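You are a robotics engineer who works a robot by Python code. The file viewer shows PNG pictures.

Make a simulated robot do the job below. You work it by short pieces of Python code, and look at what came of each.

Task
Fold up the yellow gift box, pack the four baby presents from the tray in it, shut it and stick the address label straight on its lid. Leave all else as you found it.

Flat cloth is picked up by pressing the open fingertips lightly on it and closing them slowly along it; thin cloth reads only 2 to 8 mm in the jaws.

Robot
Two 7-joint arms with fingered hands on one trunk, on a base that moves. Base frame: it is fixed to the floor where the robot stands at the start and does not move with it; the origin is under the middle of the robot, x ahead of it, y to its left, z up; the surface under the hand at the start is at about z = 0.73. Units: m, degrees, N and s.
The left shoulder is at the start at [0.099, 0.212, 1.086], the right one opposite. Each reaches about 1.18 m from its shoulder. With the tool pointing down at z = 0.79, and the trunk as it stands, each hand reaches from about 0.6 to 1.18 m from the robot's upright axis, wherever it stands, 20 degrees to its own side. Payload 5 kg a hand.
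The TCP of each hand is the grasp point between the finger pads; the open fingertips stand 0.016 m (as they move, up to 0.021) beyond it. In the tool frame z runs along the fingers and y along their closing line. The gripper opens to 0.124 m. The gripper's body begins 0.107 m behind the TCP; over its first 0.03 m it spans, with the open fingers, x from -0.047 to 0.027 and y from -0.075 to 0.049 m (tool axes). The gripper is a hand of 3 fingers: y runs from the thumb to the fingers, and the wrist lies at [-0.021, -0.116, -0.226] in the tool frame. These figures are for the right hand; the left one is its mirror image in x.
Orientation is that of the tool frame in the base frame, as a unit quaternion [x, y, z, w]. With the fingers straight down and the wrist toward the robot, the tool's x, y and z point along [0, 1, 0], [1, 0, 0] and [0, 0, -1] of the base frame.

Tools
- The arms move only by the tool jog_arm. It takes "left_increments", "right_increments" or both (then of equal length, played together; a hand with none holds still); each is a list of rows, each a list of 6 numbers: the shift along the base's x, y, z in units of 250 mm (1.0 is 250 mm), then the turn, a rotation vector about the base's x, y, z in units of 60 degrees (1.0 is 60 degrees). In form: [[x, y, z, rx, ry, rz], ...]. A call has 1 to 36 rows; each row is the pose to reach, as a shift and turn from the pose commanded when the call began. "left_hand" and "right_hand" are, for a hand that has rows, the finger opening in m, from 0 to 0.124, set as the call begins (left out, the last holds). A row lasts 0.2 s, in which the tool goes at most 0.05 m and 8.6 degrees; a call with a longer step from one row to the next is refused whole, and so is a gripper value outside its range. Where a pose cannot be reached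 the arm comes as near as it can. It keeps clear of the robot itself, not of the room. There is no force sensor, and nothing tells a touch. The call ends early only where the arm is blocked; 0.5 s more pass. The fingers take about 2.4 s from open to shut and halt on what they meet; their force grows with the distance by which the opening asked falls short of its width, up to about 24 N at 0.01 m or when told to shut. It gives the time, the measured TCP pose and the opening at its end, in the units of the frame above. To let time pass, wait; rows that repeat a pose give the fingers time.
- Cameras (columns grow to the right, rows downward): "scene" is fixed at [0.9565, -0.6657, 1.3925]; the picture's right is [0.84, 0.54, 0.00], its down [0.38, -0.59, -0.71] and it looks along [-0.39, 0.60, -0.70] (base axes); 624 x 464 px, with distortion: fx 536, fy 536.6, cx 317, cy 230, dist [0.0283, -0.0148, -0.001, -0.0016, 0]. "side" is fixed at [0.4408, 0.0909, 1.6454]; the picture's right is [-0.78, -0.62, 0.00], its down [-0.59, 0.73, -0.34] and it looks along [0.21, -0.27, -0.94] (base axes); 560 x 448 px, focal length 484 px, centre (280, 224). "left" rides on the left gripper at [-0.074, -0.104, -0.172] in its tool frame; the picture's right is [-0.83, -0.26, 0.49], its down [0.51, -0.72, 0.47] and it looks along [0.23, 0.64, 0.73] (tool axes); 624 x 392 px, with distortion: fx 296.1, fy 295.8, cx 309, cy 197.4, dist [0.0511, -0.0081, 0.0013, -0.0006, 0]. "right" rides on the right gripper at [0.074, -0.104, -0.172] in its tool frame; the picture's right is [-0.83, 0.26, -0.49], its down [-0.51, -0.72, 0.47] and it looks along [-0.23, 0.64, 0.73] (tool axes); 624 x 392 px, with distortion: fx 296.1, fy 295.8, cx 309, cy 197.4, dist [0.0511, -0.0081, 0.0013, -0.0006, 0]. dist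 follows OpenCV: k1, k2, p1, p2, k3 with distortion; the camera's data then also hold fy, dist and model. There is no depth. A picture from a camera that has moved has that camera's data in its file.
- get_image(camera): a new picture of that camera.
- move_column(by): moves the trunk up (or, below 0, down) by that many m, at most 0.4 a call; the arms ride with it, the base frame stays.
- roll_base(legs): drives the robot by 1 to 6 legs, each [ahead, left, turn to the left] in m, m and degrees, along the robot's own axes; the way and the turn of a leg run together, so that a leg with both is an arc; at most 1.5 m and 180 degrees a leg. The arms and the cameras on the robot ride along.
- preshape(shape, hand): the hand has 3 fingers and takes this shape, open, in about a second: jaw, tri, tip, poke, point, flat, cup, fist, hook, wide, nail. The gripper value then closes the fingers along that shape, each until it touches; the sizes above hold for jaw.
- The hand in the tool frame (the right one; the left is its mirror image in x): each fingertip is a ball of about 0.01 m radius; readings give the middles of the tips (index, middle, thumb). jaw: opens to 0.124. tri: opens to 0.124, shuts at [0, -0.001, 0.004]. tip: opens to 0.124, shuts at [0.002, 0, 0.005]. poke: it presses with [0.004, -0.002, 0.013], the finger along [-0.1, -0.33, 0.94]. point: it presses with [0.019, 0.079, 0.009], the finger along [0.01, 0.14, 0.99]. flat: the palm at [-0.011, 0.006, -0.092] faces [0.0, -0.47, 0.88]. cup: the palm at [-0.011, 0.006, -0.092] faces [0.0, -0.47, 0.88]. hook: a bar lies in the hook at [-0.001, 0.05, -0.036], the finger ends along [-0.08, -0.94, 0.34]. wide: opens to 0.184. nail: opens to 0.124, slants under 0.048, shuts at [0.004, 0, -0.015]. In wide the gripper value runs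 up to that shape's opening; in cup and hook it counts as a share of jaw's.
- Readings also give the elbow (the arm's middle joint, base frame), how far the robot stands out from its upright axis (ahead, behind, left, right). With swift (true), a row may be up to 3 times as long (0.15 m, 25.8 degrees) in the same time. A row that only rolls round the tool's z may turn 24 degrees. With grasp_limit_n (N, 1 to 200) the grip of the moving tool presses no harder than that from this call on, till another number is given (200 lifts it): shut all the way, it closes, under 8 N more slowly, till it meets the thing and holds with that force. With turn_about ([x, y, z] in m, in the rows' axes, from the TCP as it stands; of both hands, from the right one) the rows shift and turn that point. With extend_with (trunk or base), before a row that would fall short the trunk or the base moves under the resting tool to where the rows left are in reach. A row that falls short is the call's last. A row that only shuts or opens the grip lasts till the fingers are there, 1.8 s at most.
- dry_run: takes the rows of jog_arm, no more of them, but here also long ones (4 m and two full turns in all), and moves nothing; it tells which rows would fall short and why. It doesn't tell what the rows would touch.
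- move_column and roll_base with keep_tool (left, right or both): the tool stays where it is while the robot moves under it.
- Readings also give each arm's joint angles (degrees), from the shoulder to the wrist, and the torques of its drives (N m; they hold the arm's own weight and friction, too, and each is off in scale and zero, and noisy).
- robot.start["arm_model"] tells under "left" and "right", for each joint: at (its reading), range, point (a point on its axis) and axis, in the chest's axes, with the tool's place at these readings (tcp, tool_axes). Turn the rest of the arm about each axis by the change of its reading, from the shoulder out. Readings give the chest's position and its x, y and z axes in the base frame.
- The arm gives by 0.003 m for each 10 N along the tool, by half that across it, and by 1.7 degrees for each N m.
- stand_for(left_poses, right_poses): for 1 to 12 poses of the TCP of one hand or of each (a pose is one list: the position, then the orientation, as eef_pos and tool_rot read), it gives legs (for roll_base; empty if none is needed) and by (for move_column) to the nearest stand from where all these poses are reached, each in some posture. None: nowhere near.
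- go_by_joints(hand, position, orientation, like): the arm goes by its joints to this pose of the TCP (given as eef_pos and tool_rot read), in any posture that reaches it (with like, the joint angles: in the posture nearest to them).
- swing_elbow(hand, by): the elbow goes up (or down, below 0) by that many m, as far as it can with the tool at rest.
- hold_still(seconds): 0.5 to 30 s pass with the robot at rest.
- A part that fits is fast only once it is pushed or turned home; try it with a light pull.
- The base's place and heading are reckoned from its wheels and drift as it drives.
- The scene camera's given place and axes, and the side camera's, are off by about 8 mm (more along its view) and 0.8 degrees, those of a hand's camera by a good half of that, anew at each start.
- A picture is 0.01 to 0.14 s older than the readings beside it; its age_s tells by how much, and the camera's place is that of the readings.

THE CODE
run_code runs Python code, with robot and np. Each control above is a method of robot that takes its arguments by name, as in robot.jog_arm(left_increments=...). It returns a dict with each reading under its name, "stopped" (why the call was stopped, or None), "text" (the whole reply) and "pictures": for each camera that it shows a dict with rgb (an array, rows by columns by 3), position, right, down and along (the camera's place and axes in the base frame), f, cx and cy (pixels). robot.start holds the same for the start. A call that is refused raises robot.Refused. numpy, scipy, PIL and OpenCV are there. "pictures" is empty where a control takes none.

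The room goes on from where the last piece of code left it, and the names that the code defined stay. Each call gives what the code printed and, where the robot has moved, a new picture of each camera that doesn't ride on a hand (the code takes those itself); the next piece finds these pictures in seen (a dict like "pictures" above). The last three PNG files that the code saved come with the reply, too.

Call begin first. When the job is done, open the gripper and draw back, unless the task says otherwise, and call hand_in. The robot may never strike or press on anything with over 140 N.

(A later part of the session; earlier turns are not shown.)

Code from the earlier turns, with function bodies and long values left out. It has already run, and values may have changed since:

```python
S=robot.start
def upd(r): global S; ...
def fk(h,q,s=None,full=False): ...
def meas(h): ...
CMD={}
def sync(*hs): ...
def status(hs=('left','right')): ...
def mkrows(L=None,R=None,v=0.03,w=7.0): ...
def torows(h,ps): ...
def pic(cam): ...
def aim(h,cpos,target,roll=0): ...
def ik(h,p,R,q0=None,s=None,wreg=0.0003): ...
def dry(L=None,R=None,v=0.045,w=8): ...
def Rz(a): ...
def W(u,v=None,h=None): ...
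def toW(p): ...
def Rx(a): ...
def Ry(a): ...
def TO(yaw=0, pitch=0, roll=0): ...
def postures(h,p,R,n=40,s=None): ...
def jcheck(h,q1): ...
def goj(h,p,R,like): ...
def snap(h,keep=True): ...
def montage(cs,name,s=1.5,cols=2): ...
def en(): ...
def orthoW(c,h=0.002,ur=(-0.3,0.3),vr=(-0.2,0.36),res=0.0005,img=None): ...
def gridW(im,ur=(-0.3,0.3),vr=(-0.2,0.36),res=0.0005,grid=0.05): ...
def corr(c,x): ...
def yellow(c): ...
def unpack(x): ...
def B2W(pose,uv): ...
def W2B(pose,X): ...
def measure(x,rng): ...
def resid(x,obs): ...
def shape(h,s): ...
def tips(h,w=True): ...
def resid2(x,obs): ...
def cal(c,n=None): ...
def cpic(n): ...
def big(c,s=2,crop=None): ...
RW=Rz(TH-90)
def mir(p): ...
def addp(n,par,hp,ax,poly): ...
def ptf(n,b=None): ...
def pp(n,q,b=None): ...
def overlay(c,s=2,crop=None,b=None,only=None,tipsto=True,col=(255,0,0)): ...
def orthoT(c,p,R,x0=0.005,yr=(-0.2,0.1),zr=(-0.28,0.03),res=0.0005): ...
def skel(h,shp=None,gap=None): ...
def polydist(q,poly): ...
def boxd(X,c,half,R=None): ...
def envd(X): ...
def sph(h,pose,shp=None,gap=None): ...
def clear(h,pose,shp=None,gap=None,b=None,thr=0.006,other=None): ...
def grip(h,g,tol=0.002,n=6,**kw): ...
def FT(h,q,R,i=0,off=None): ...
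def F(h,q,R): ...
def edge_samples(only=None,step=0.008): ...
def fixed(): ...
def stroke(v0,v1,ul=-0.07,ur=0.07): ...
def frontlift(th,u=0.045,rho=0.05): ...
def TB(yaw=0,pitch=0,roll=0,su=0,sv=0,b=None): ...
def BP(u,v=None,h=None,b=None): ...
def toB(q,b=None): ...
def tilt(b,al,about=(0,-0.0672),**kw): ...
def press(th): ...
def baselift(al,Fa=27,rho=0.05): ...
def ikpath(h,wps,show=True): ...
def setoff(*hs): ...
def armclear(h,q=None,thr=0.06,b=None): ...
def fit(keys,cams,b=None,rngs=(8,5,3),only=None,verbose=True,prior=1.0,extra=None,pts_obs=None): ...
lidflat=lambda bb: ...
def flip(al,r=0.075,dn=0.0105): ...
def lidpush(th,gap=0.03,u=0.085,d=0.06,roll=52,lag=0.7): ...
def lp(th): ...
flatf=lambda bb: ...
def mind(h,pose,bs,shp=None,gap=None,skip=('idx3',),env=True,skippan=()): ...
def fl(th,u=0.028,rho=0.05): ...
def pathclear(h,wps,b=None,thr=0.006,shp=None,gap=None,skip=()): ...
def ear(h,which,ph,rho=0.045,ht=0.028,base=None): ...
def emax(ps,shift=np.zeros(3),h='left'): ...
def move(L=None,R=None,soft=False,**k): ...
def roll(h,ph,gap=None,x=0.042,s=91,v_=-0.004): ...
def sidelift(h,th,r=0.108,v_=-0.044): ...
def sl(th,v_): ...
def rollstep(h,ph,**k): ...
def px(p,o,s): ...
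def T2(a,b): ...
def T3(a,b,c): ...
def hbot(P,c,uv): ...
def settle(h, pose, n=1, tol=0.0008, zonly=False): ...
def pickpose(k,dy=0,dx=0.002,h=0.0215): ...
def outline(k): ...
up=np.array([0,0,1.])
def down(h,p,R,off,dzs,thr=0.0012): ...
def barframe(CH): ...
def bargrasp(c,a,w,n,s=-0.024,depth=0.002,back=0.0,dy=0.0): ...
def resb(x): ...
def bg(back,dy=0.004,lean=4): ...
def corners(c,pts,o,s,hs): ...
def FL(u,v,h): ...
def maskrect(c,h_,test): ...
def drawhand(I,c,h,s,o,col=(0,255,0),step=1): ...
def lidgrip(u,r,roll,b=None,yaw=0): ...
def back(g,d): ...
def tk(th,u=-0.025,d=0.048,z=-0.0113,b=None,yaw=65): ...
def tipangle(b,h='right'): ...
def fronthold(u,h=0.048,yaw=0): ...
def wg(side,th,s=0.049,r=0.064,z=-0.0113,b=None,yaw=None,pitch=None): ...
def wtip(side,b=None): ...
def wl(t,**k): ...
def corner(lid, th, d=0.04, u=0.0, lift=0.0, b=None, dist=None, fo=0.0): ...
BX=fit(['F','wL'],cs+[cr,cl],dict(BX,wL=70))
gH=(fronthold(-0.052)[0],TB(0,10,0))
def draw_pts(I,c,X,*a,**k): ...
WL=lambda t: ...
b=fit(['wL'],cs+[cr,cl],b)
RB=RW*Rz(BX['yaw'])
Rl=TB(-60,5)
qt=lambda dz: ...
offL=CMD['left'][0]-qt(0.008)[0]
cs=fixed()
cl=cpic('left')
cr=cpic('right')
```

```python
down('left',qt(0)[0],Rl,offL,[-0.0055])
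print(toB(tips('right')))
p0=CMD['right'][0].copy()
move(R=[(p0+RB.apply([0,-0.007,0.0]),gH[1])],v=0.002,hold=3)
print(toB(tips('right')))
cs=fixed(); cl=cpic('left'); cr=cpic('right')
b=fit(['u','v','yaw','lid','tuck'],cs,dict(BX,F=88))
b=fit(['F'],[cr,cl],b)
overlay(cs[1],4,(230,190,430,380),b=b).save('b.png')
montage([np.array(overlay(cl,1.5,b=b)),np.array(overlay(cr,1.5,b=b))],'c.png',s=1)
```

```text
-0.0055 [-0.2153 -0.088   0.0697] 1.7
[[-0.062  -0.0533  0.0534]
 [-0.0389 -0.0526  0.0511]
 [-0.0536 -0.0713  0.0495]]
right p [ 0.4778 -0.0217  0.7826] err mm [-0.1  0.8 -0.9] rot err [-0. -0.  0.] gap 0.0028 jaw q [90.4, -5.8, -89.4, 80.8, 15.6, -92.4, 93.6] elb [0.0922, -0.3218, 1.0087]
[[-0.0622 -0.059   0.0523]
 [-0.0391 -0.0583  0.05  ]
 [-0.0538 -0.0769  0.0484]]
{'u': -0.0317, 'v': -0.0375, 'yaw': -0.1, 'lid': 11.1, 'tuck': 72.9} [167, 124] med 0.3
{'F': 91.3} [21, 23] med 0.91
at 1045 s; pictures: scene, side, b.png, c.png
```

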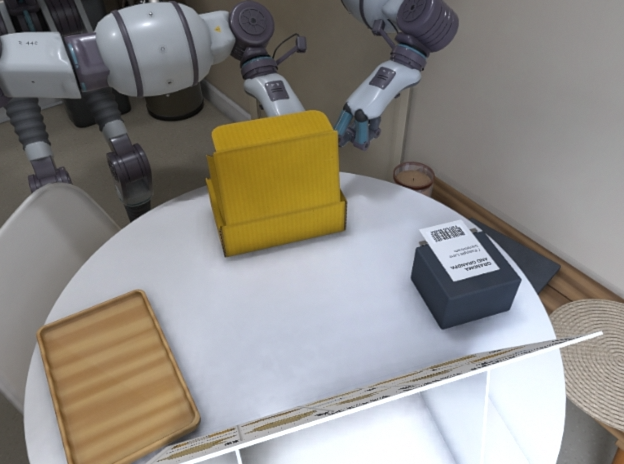

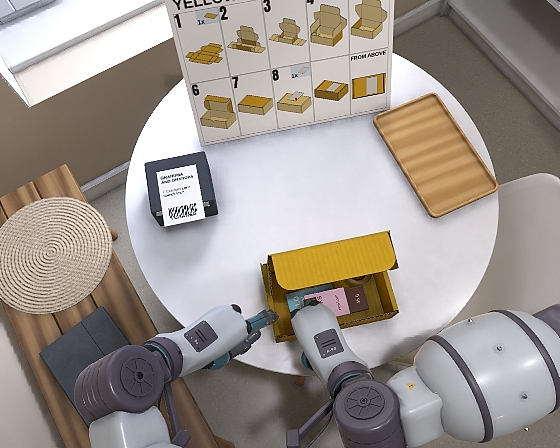

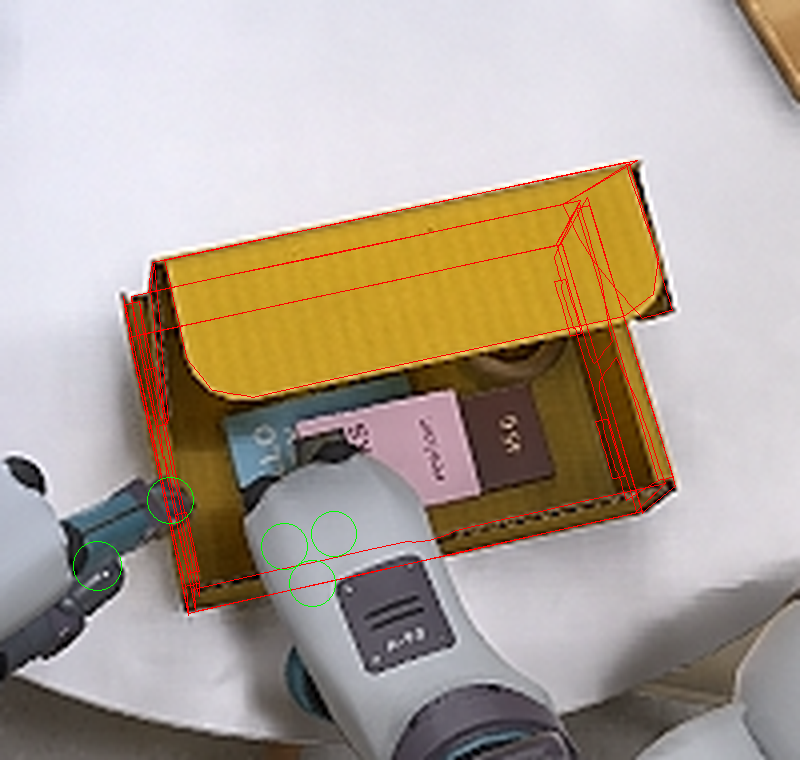

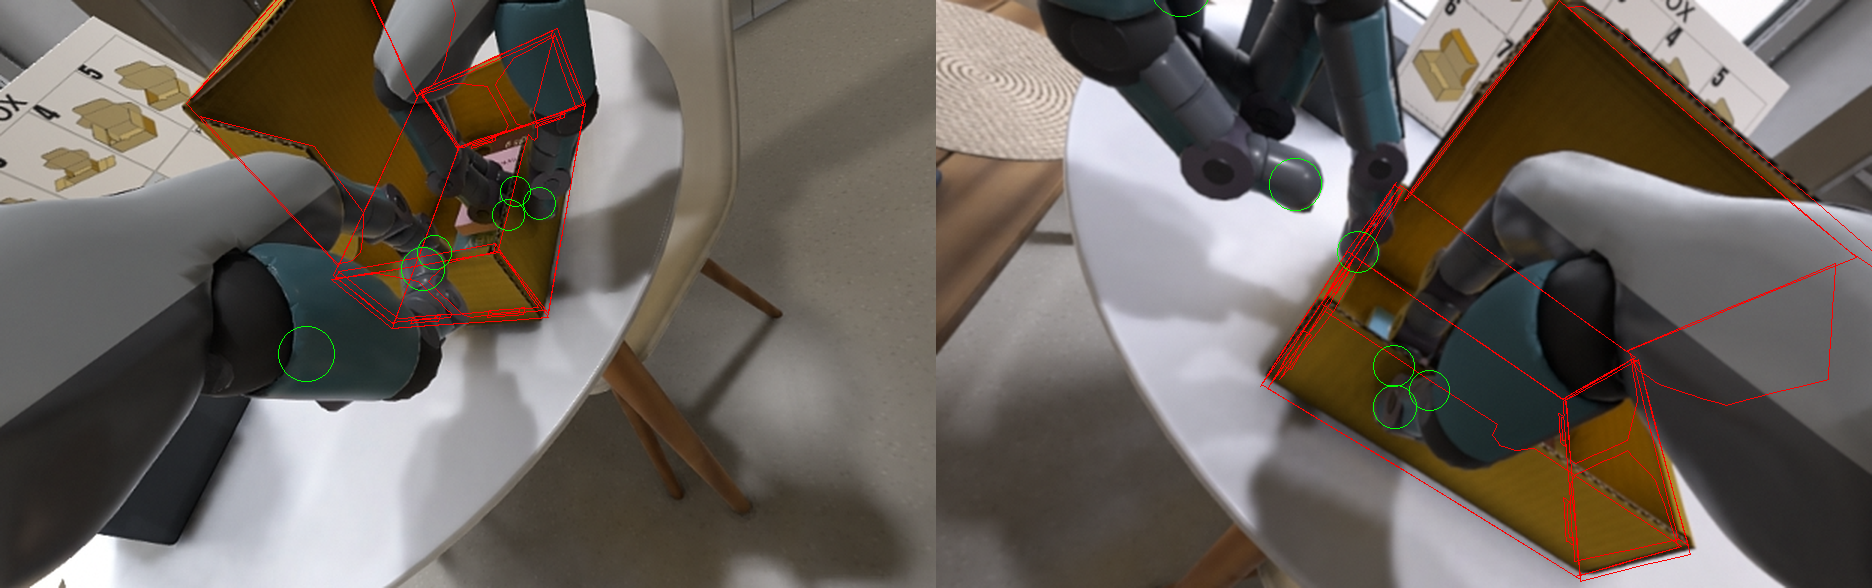

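```python
big(cl,6,(290,120,390,230)).save('a.png')
big(cr,5,(200,170,340,290)).save('b.png')
big(cr,5,(380,210,520,392)).save('c.png')
```

```text
at 1045 s; pictures: a.png, b.png, c.png
```

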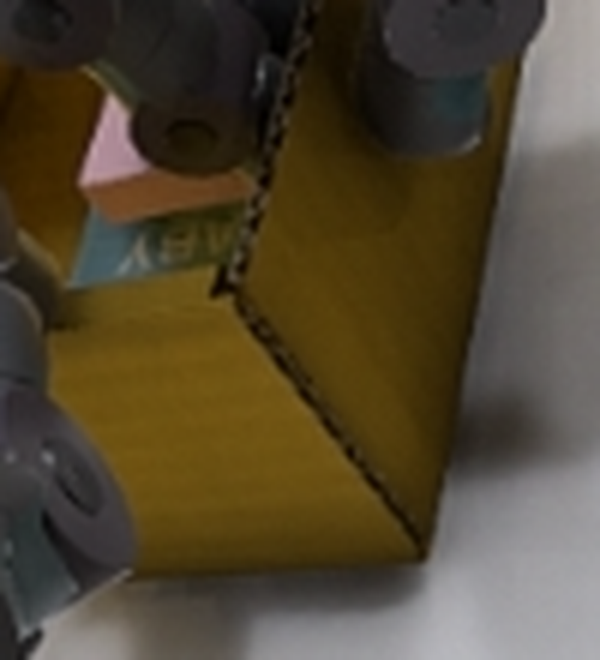

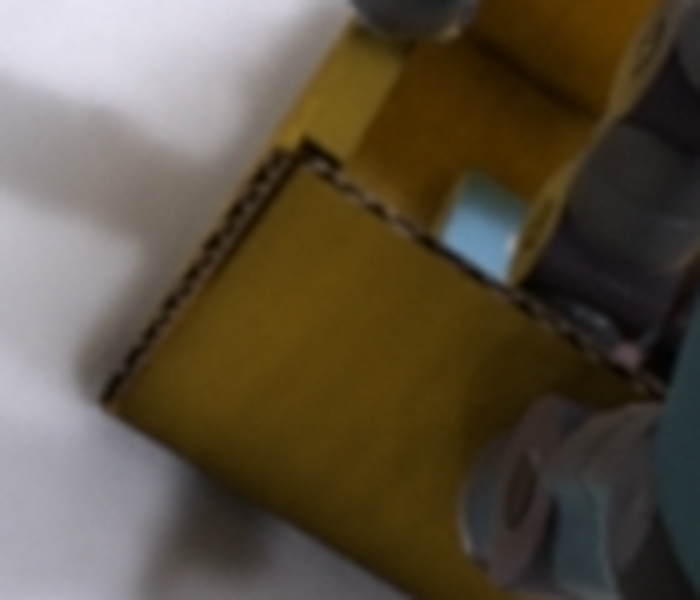

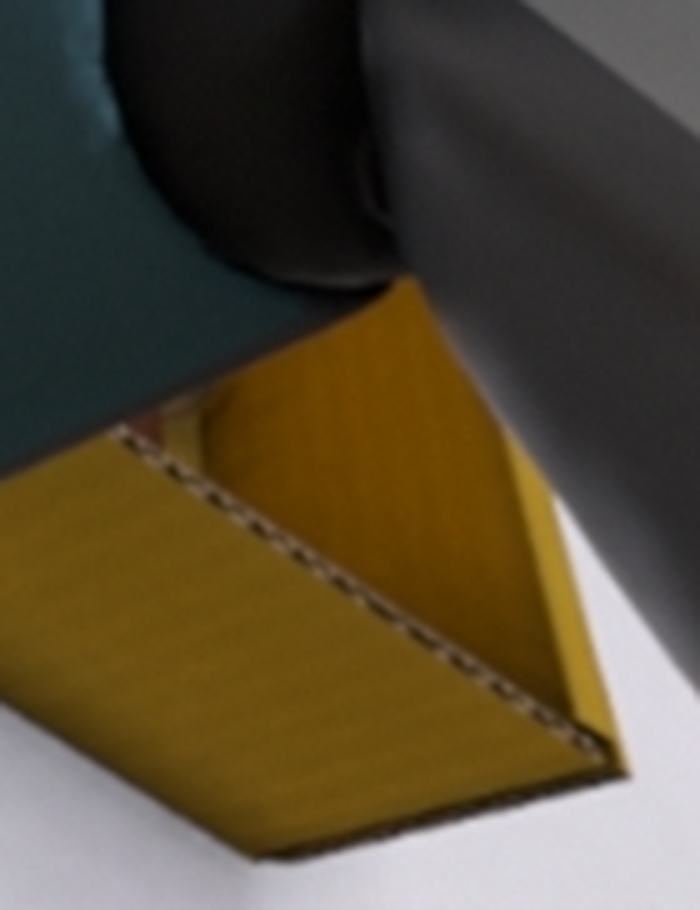

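```python
b['F']=92; BX.update(b); RB=RW*Rz(BX['yaw'])
move(L=[(CMD['left'][0]+up*0.02,Rl),(CMD['left'][0]+up*0.06+RB.apply([-0.06,0,0]),Rl)],v=0.015)
grip('right',0.024)
pr=CMD['right'][0].copy()
wps=[(pr+up*0.04+RB.apply([0,-0.004,0]),gH[1]),(pr+up*0.05+RB.apply([0.05,-0.05,0]),TB(20,5)),(W(BP(0.19,-0.16,0.17)),TB(60,15))]
print(pathclear('right',wps,gap=0.024,thr=0.008))
move(R=wps[:1],v=0.012); move(R=wps[1:],v=0.03)
cs=fixed(); cl=cpic('left'); cr=cpic('right')
b=fit(['u','v','yaw','lid','tuck'],cs)
b=fit(['F','wL','wR'],cs+[cr,cl],b)
overlay(cs[1],4,(230,190,430,380),b=b).save('b.png')
montage([np.array(overlay(cl,1.5,b=b)),np.array(overlay(cr,1.5,b=b))],'c.png',s=1)
```

```text
left p [0.6067 0.1187 0.8566] err mm [-0.2 -2.2  1. ] rot err [-0.3  0.3 -0.1] gap 0.119 point q [72.8, 56.5, -35.1, 69.3, 103.3, -81.1, -72.5] elb [0.2354, 0.4161, 1.0509]
right gap 0.0253 [[0.0083, 0.0214, 0.0045], [-0.0162, 0.0211, 0.0052], [0.0, -0.0231, 0.0034]]
{}
right p [ 0.4727 -0.0195  0.8227] err mm [-2.   0.6 -0.8] rot err [-0.1  0.2  0.1] gap 0.0253 jaw q [92.4, -5.6, -87.4, 83.8, 17.2, -95.8, 92.4] elb [0.0993, -0.3277, 1.0279]
right p [ 0.2487 -0.1544  0.9002] err mm [-2.8  0.5  0.2] rot err [0.2 0.1 0.2] gap 0.0253 jaw q [98.2, 40.0, -90.4, 131.5, 29.1, -55.0, 56.7] elb [-0.1148, -0.6243, 1.098]
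{'u': -0.0326, 'v': -0.0375, 'yaw': 0.3, 'lid': 11.2, 'tuck': 72.4} [166, 174] med 0.24
{'F': 99.6, 'wL': 87.3, 'wR': 81.6} [178, 170, 45, 70] med 0.31
at 1053 s; pictures: scene, side, b.png, c.png
```

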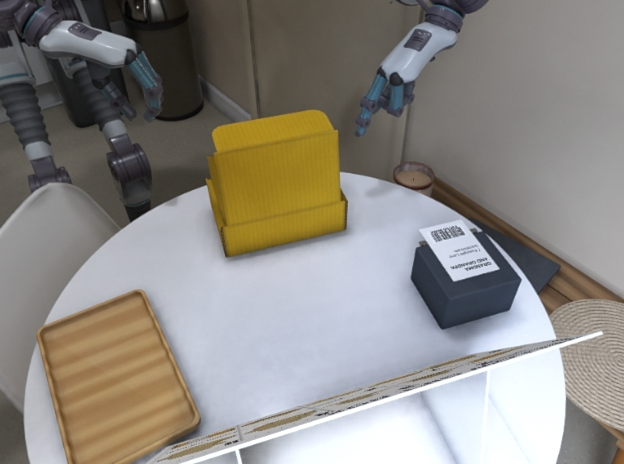

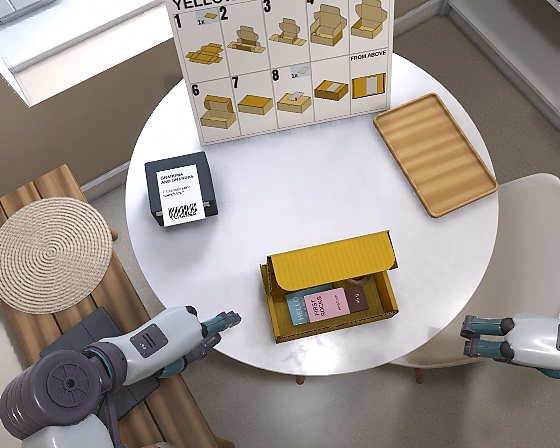

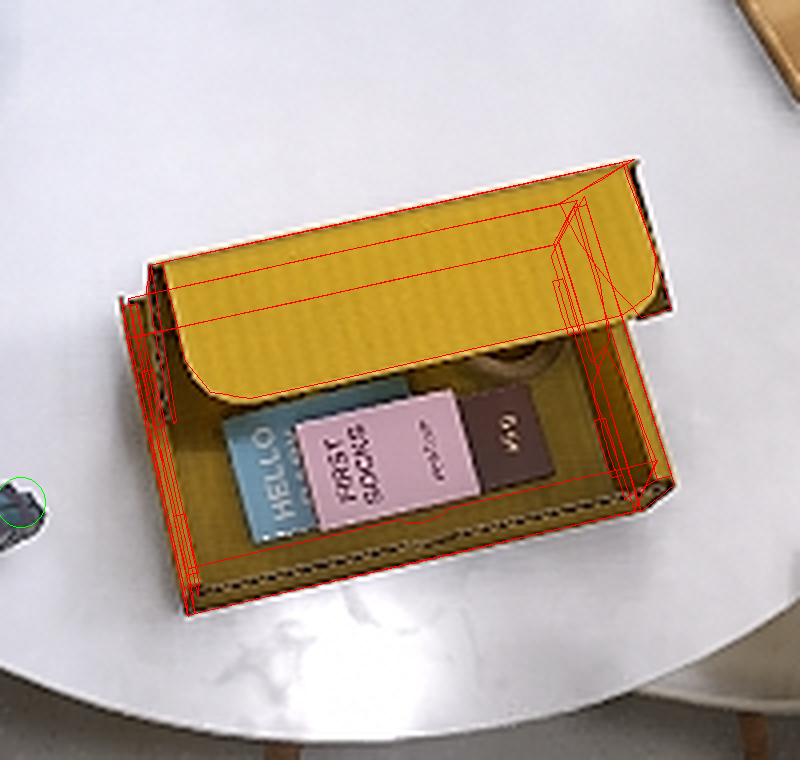

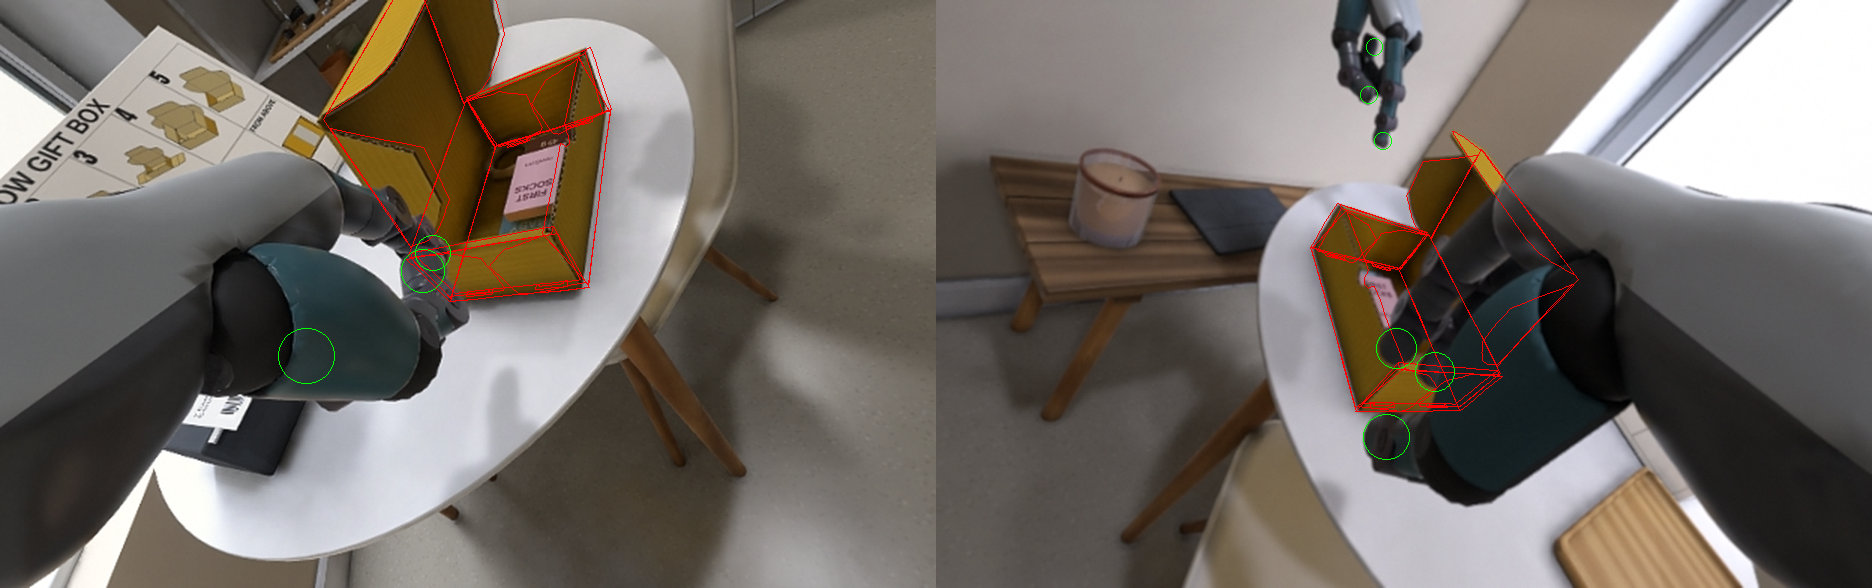

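```python
b['F']=91.5;b['wL']=84; BX.update(b); RB=RW*Rz(BX['yaw'])
move(L=[(W(BP(-0.22,-0.06,0.27)),TB(-25))],v=0.03)
shape('left','jaw'); upd(robot.hold_still(seconds=1)); grip('left',0.04)
print(S['left_fingertips'])
for lid,th in [(11,70),(20,76),(30,80),(45,88),(55,100),(60,108),(63,110),(66,110),(68,110)]:
    p,bb,r,pit=corner(lid,th)
    print(lid,th,toB(toW(p[0])).round(3),r,pit,clear('left',p,b=bb,thr=0.005), toB(pp('tuck',np.array([[0,0.328,0]]),bb)[0]).round(4), round(emax(p)[0],2))
g0=corner(11,70,fo=0.003)[0]
wps=[(back(g0,0.05)[0]+RB.apply([-0.08,0,0.02]),g0[1]),back(g0,0.05),g0]
print(pathclear('left',wps))
ikpath('left',wps+[corner(*x)[0] for x in [(30,80),(45,88),(60,108),(66,110)]])
```

```text
left p [0.5801 0.1032 1.0019] err mm [-2.5 -4.   1.9] rot err [0.1 0.2 0.1] gap 0.119 point q [76.4, 67.8, -35.3, 93.8, 88.4, -70.9, -19.9] elb [0.2123, 0.4823, 1.1174]
jaw 0.1135 [[-0.008, 0.0708, 0.0042], [0.0149, 0.0597, 0.0049], [-0.0023, -0.0669, 0.0037]] None
left gap 0.0409 [[-0.0087, 0.0289, 0.0046], [0.0157, 0.0299, 0.0052], [0.0, -0.031, 0.0027]]
[[-0.0087, 0.0289, 0.0046], [0.0157, 0.0299, 0.0052], [0.0, -0.031, 0.0027]]
11 70 [0.    0.033 0.204] 0.115 -29.3 {'lid': ('idx3', 0.9), 'tuck': ('thb3', -0.3)} [ 0.     -0.0184  0.208 ] 0.37
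20 76 [0.    0.012 0.195] 0.114 -16.8 {'lid': ('idx3', 0.8), 'tuck': ('thb3', -0.2)} [ 0.     -0.0385  0.1865] 0.42
30 80 [ 0.    -0.009  0.182] 0.113 -4.4 {'lid': ('idx3', 0.9), 'tuck': ('thb3', -0.2)} [ 0.     -0.0556  0.1623] 0.47
45 88 [-0.    -0.033  0.155] 0.111 14.3 {'lid': ('idx3', 0.8), 'tuck': ('thb3', -0.2)} [-0.     -0.0698  0.1208] 0.51
55 100 [-0.    -0.041  0.131] 0.106 28.0 {'lid': ('idx3', 0.8), 'tuck': ('thb3', -0.1)} [ 0.     -0.0653  0.0896] 0.53
60 108 [-0.    -0.042  0.119] 0.101 33.8 {'lid': ('idx3', 0.9), 'tuck': ('thb3', -0.1)} [-0.     -0.0582  0.0756] 0.53
63 110 [ 0.    -0.043  0.112] 0.099 36.7 {'lid': ('idx3', 0.8), 'tuck': ('thb3', -0.1)} [ 0.     -0.0562  0.0688] 0.53
66 110 [-0.    -0.045  0.107] 0.099 39.7 {'lid': ('idx3', 0.8), 'tuck': ('thb3', -0.1)} [ 0.     -0.0559  0.0623] 0.53
68 110 [ 0.    -0.046  0.103] 0.099 41.7 {'F': ('thb3', 2.8), 'lid': ('idx3', 0.8), 'tuck': ('thb3', -0.1)} [ 0.     -0.0555  0.058 ] 0.53
{'lid': ('idx3', 4.4, 0.97), 'tuck': ('thb3', 1.8, 0.97)}
   [ 97.  41. -51.  79.  65. -99.  16.] 0.0 0.0 [-0.22 -0.4   0.39] {}
   [ 96.  38. -53.  84.  64. -99.  24.] 0.0 0.0 [-0.2  -0.39  0.37] {}
   [ 91.  40. -53.  88.  63. -96.  25.] 0.0 0.0 [-0.21 -0.41  0.34] {}
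   [ 78.  52. -49. 109.  52. -77.  34.] 0.0 0.0 [-0.27 -0.52  0.32] {}
   [ 63.  60. -44. 120.  33. -58.  45.] 0.0 0.0 [-0.29 -0.61  0.3 ] {}
   [ 39.  56. -30. 122.   2. -39.  56.] 0.0 0.0 [-0.26 -0.69  0.23] {}
   [ 32.  52. -25. 121.  -8. -33.  58.] 0.0 0.0 [-0.23 -0.72  0.19] {}
at 1060 s; pictures: scene, side
```

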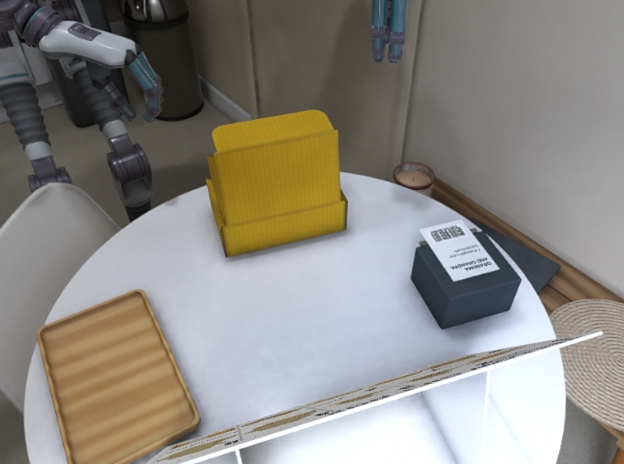

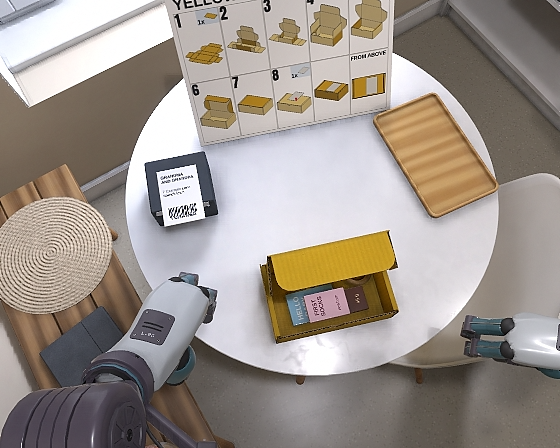

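```python
move(L=wps[:2],v=0.03)
settle('left',wps[1]); offL=CMD['left'][0]-wps[1][0]; print(offL)
CO=lambda lid,th,**k:(corner(lid,th,**k)[0][0]+offL,corner(lid,th,**k)[0][1])
move(L=[(g0[0]+offL,g0[1])],v=0.012)
move(L=[CO(15,74),CO(20,76),CO(25,78),CO(30,80)],v=0.006,w=3)
cs=fixed(); cl=cpic('left'); cr=cpic('right')
b=fit(['u','v','yaw','lid','tuck'],cs,dict(BX,lid=30,tuck=80))
overlay(cs[1],4,(230,190,430,380),b=b).save('b.png')
montage([np.array(overlay(cl,1.5,b=b)),np.array(overlay(cr,1.5,b=b))],'c.png',s=1)
```

```text
left p [ 0.539  -0.1425  0.9833] err mm [ 0.2 -5.2  1.6] rot err [ 0.   0.  -0.2] gap 0.0414 jaw q [96.3, 37.4, -53.8, 83.3, 64.2, -98.5, 23.8] elb [0.3256, 0.2439, 1.1005]
left at [-0.0317  0.0165  0.2525] target [-0.0329  0.0176  0.2517]
[-0.0002  0.004  -0.0016]
left p [ 0.5214 -0.1216  0.9382] err mm [-0.6 -1.3  3.5] rot err [-0.1  0.1 -0.2] gap 0.0414 jaw q [91.4, 40.3, -53.5, 87.8, 63.3, -95.8, 25.1] elb [0.3092, 0.2681, 1.0779]
left p [ 0.4869 -0.0964  0.9124] err mm [-1.4 -2.2  2.3] rot err [-0.2 -0.1 -0.1] gap 0.0382 jaw q [78.9, 52.9, -49.6, 109.3, 52.6, -76.6, 34.4] elb [0.2577, 0.3822, 1.0546]
{'u': -0.0337, 'v': -0.042, 'yaw': 1.5, 'lid': 27.1, 'tuck': 79.0} [152, 67] med 0.32
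at 1067 s; pictures: scene, side, b.png, c.png
```

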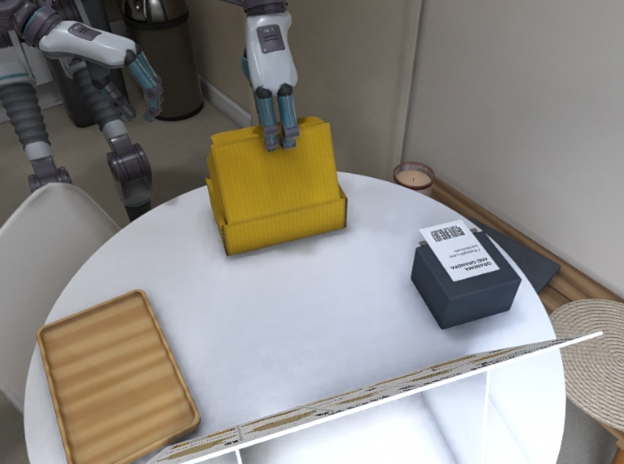

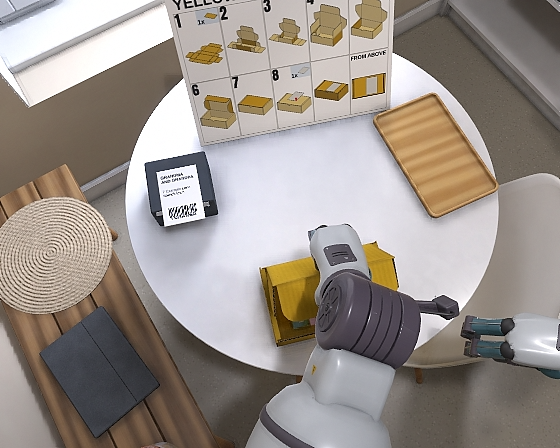

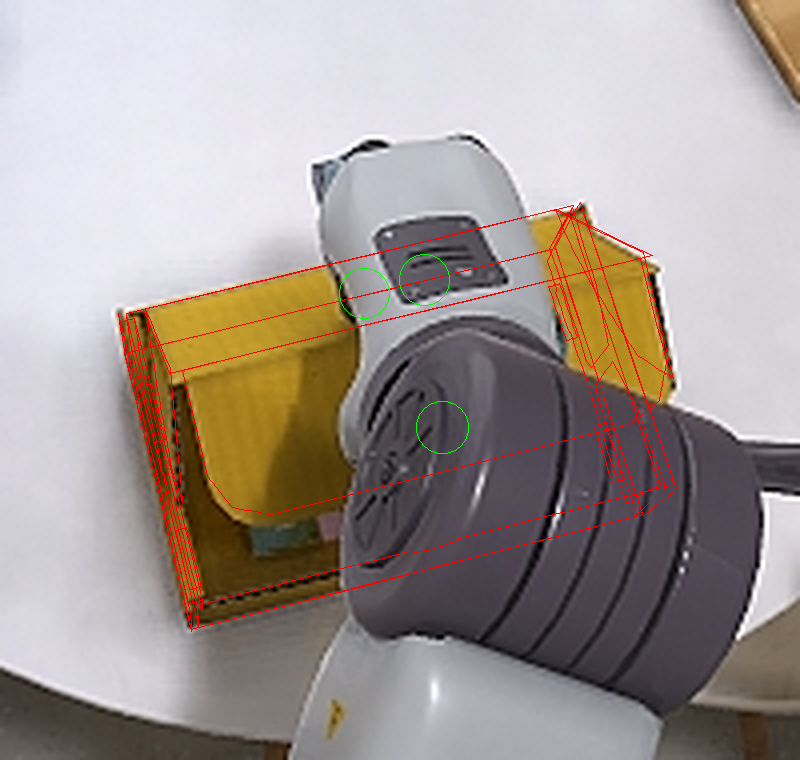

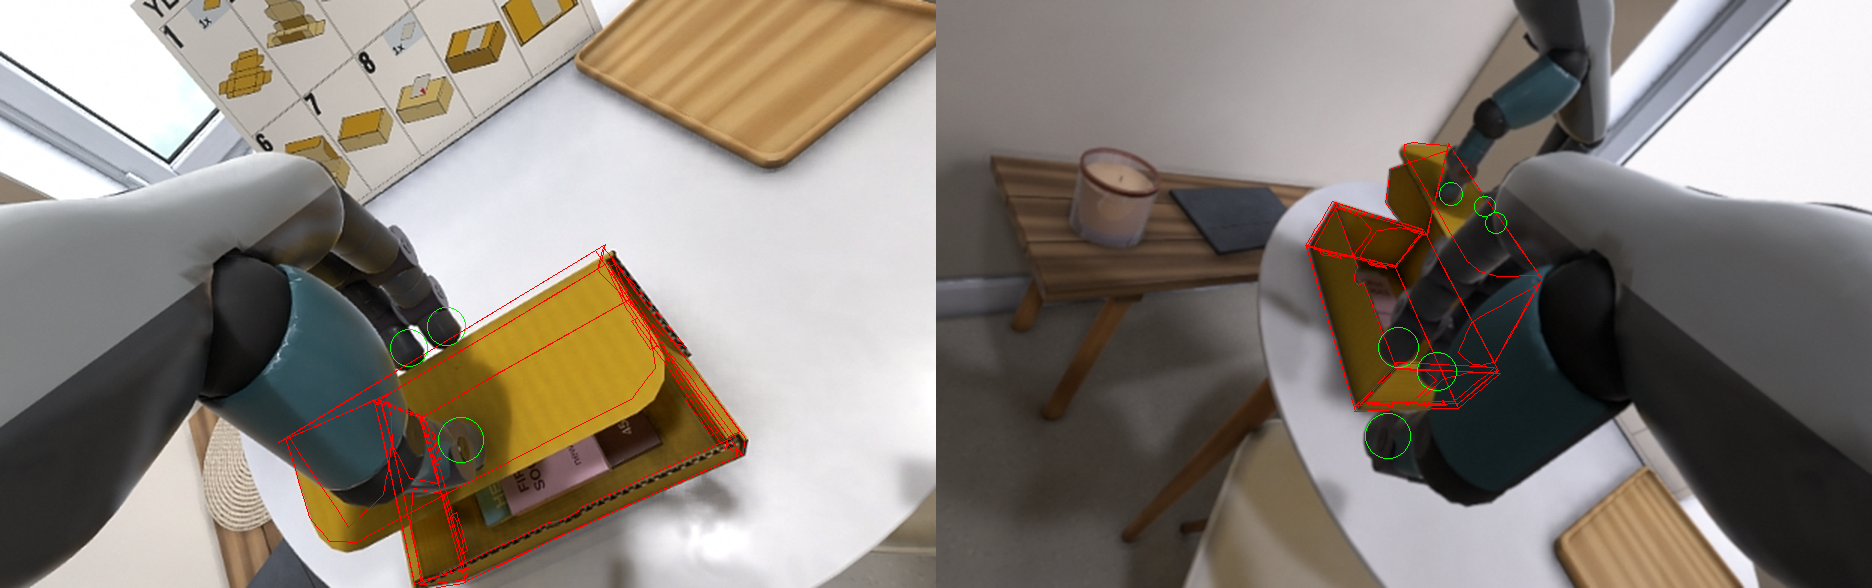

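```python
b2=fit(['u','v','yaw','lid','tuck','B','rx','wL','wR'],cs+[cl,cr],b)
big(cl,6,(380,150,520,320)).save('a.png')
big(cr,8,(235,85,355,200)).save('b.png')
big(cs[0],6,(190,105,360,270)).save('c.png')
```

```text
{'u': -0.0338, 'v': -0.0418, 'yaw': 1.0, 'lid': 27.6, 'tuck': 77.9, 'B': 91.1, 'rx': -0.5, 'wL': 92.5, 'wR': 80.7} [157, 66, 108, 57] med 0.24
at 1067 s; pictures: a.png, b.png, c.png
```

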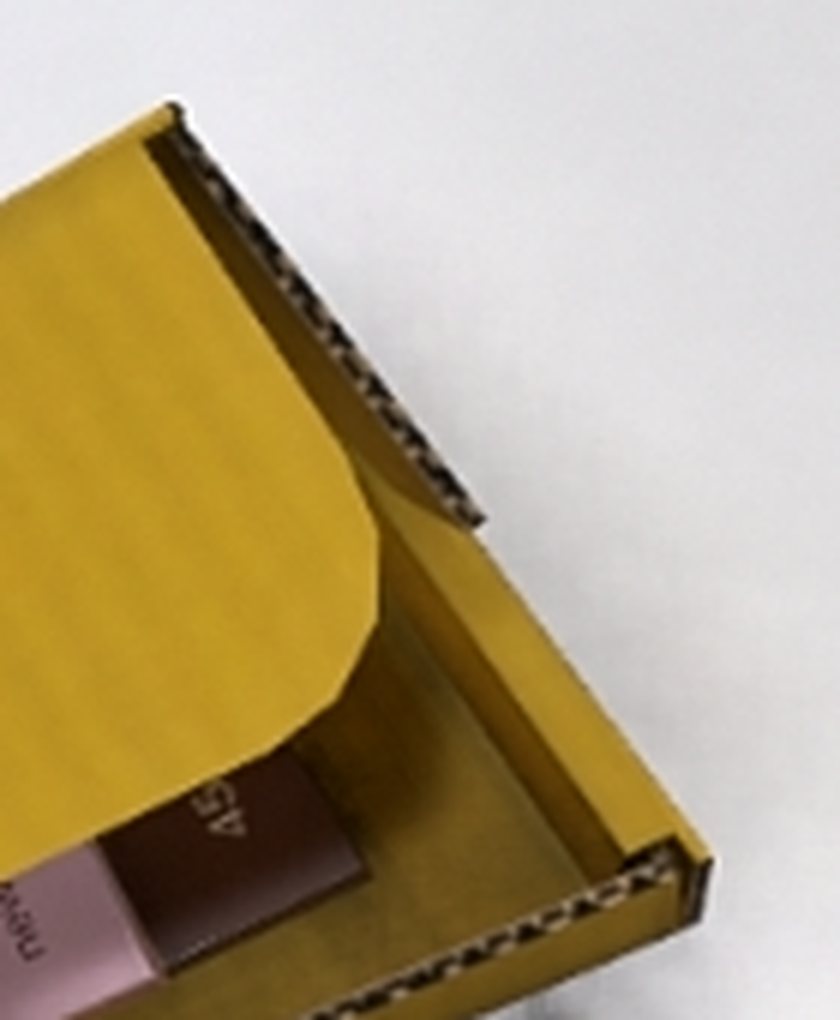

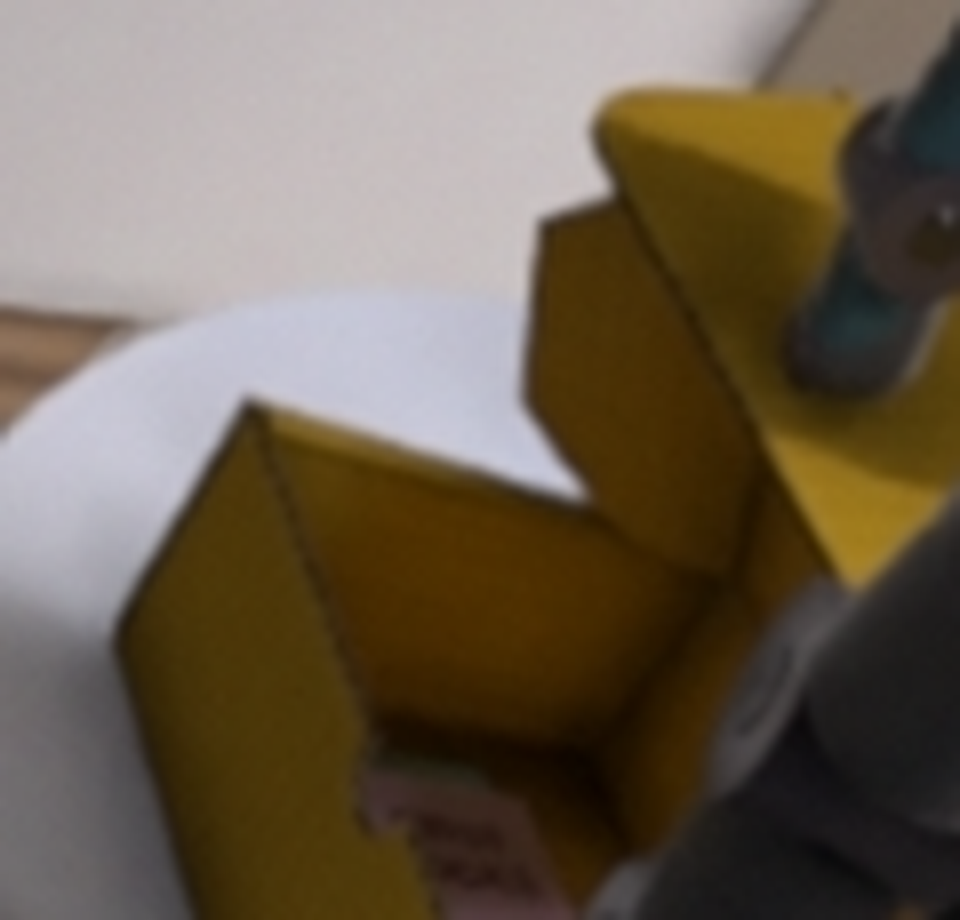

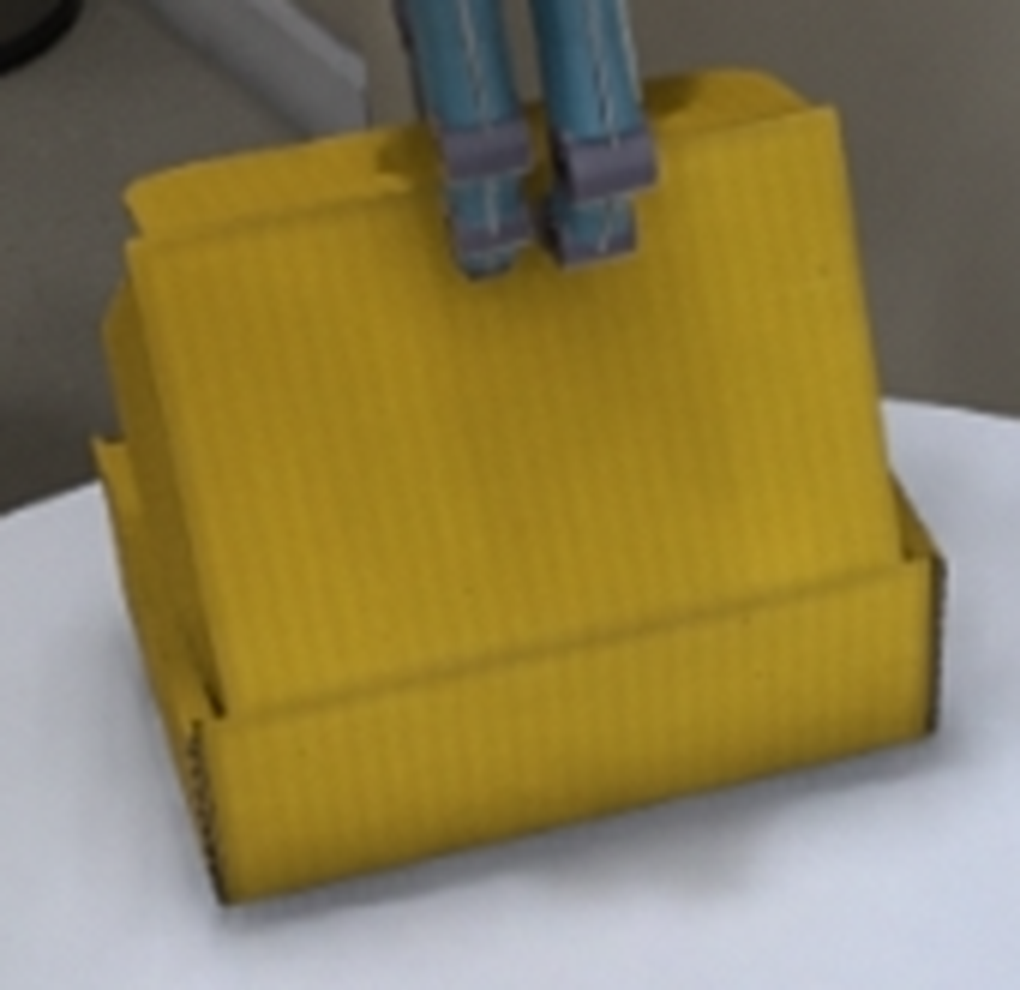

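```python
BX.update(b); RB=RW*Rz(BX['yaw'])
print(toB(tips('left')), toB(toW(meas('left')[0])), toB(toW(corner(27,79)[0][0])))
move(L=[CO(30,82),CO(34,84),CO(38,86)],v=0.005,w=2.5)
cs=fixed(); cl=cpic('left'); cr=cpic('right')
b=fit(['u','v','yaw','lid','tuck'],cs+[cl,cr],dict(BX,lid=35,tuck=84))
b=fit(['wR'],cs+[cl,cr],b)
overlay(cs[0],5,(190,105,360,270),b=b).save('b.png')
montage([np.array(overlay(cl,1.5,b=b)),np.array(overlay(cr,1.5,b=b))],'c.png',s=1)
```

```text
[[ 0.01    0.0228  0.1749]
 [-0.0145  0.0233  0.175 ]
 [-0.0006 -0.0366  0.1803]] [ 0.0005 -0.0065  0.1824] [ 0.0004 -0.0036  0.1874]
left p [ 0.472  -0.0832  0.8998] err mm [-1.  -1.2  2.7] rot err [ 0.2  0.1 -0. ] gap 0.0402 jaw q [71.1, 58.1, -47.7, 117.1, 42.4, -66.5, 41.3] elb [0.226, 0.4242, 1.0458]
{'u': -0.0346, 'v': -0.0469, 'yaw': 2.6, 'lid': 36.3, 'tuck': 81.1} [142, 106, 95, 41] med 0.29
{'wR': 82.7} [142, 106, 93, 39] med 0.3
at 1069 s; pictures: scene, side, b.png, c.png
```

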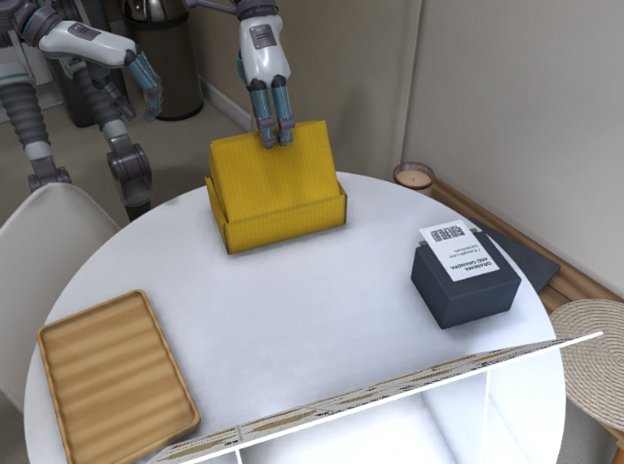

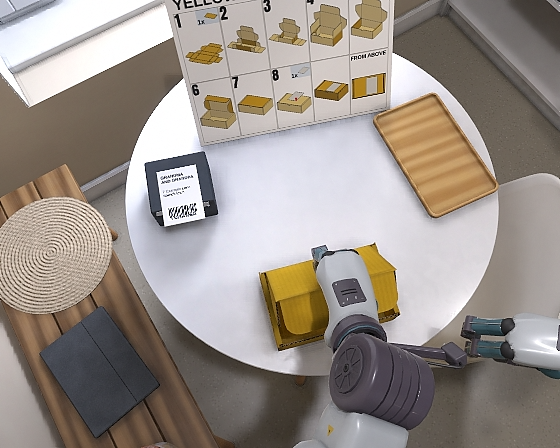

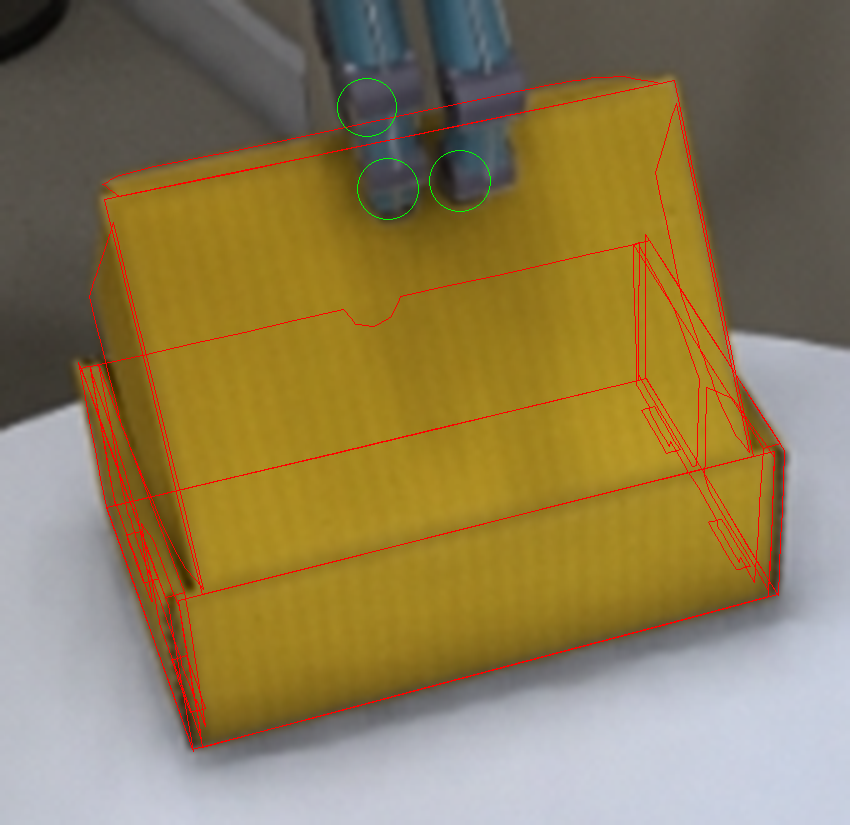

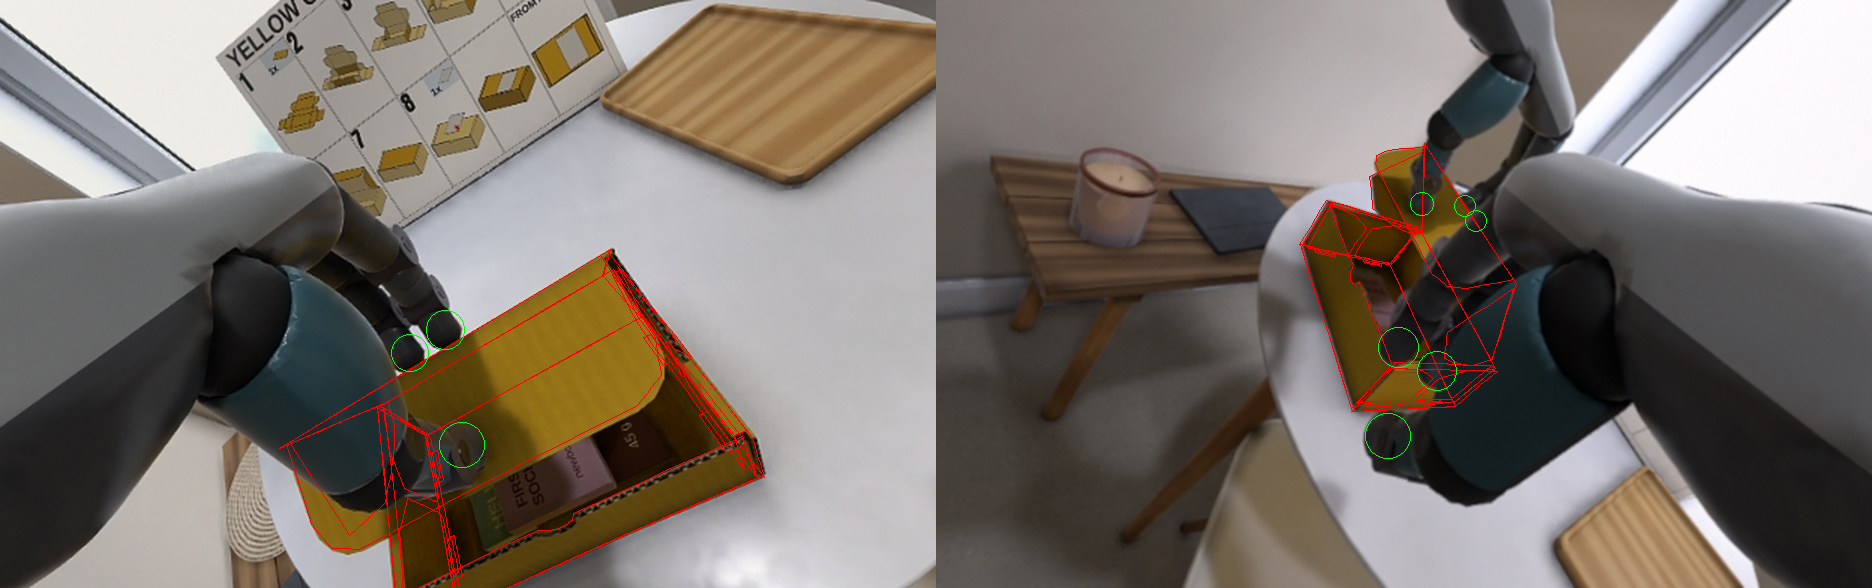

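```python
BX.update(b); RB=RW*Rz(BX['yaw'])
move(L=[CO(40,87),CO(44,90),CO(48,93)],v=0.005,w=2.5)
cs=fixed(); cl=cpic('left'); cr=cpic('right')
b=fit(['u','v','yaw','lid','tuck'],cs+[cl,cr],dict(BX,lid=46,tuck=90,wR=87,wL=87))
overlay(cs[0],5,(190,105,360,270),b=b).save('b.png')
montage([np.array(overlay(cl,1.5,b=b)),np.array(overlay(cr,1.5,b=b))],'c.png',s=1)
```

```text
left p [ 0.4585 -0.0725  0.8798] err mm [-0.5 -2.   2.5] rot err [ 0.1  0.2 -0.1] gap 0.0378 jaw q [59.4, 62.3, -44.7, 123.4, 23.9, -54.4, 52.6] elb [0.1818, 0.4711, 1.0336]
{'u': -0.0343, 'v': -0.0474, 'yaw': 3.0, 'lid': 47.0, 'tuck': 82.8} [157, 151, 86, 31] med 0.63
at 1071 s; pictures: scene, side, b.png, c.png
```

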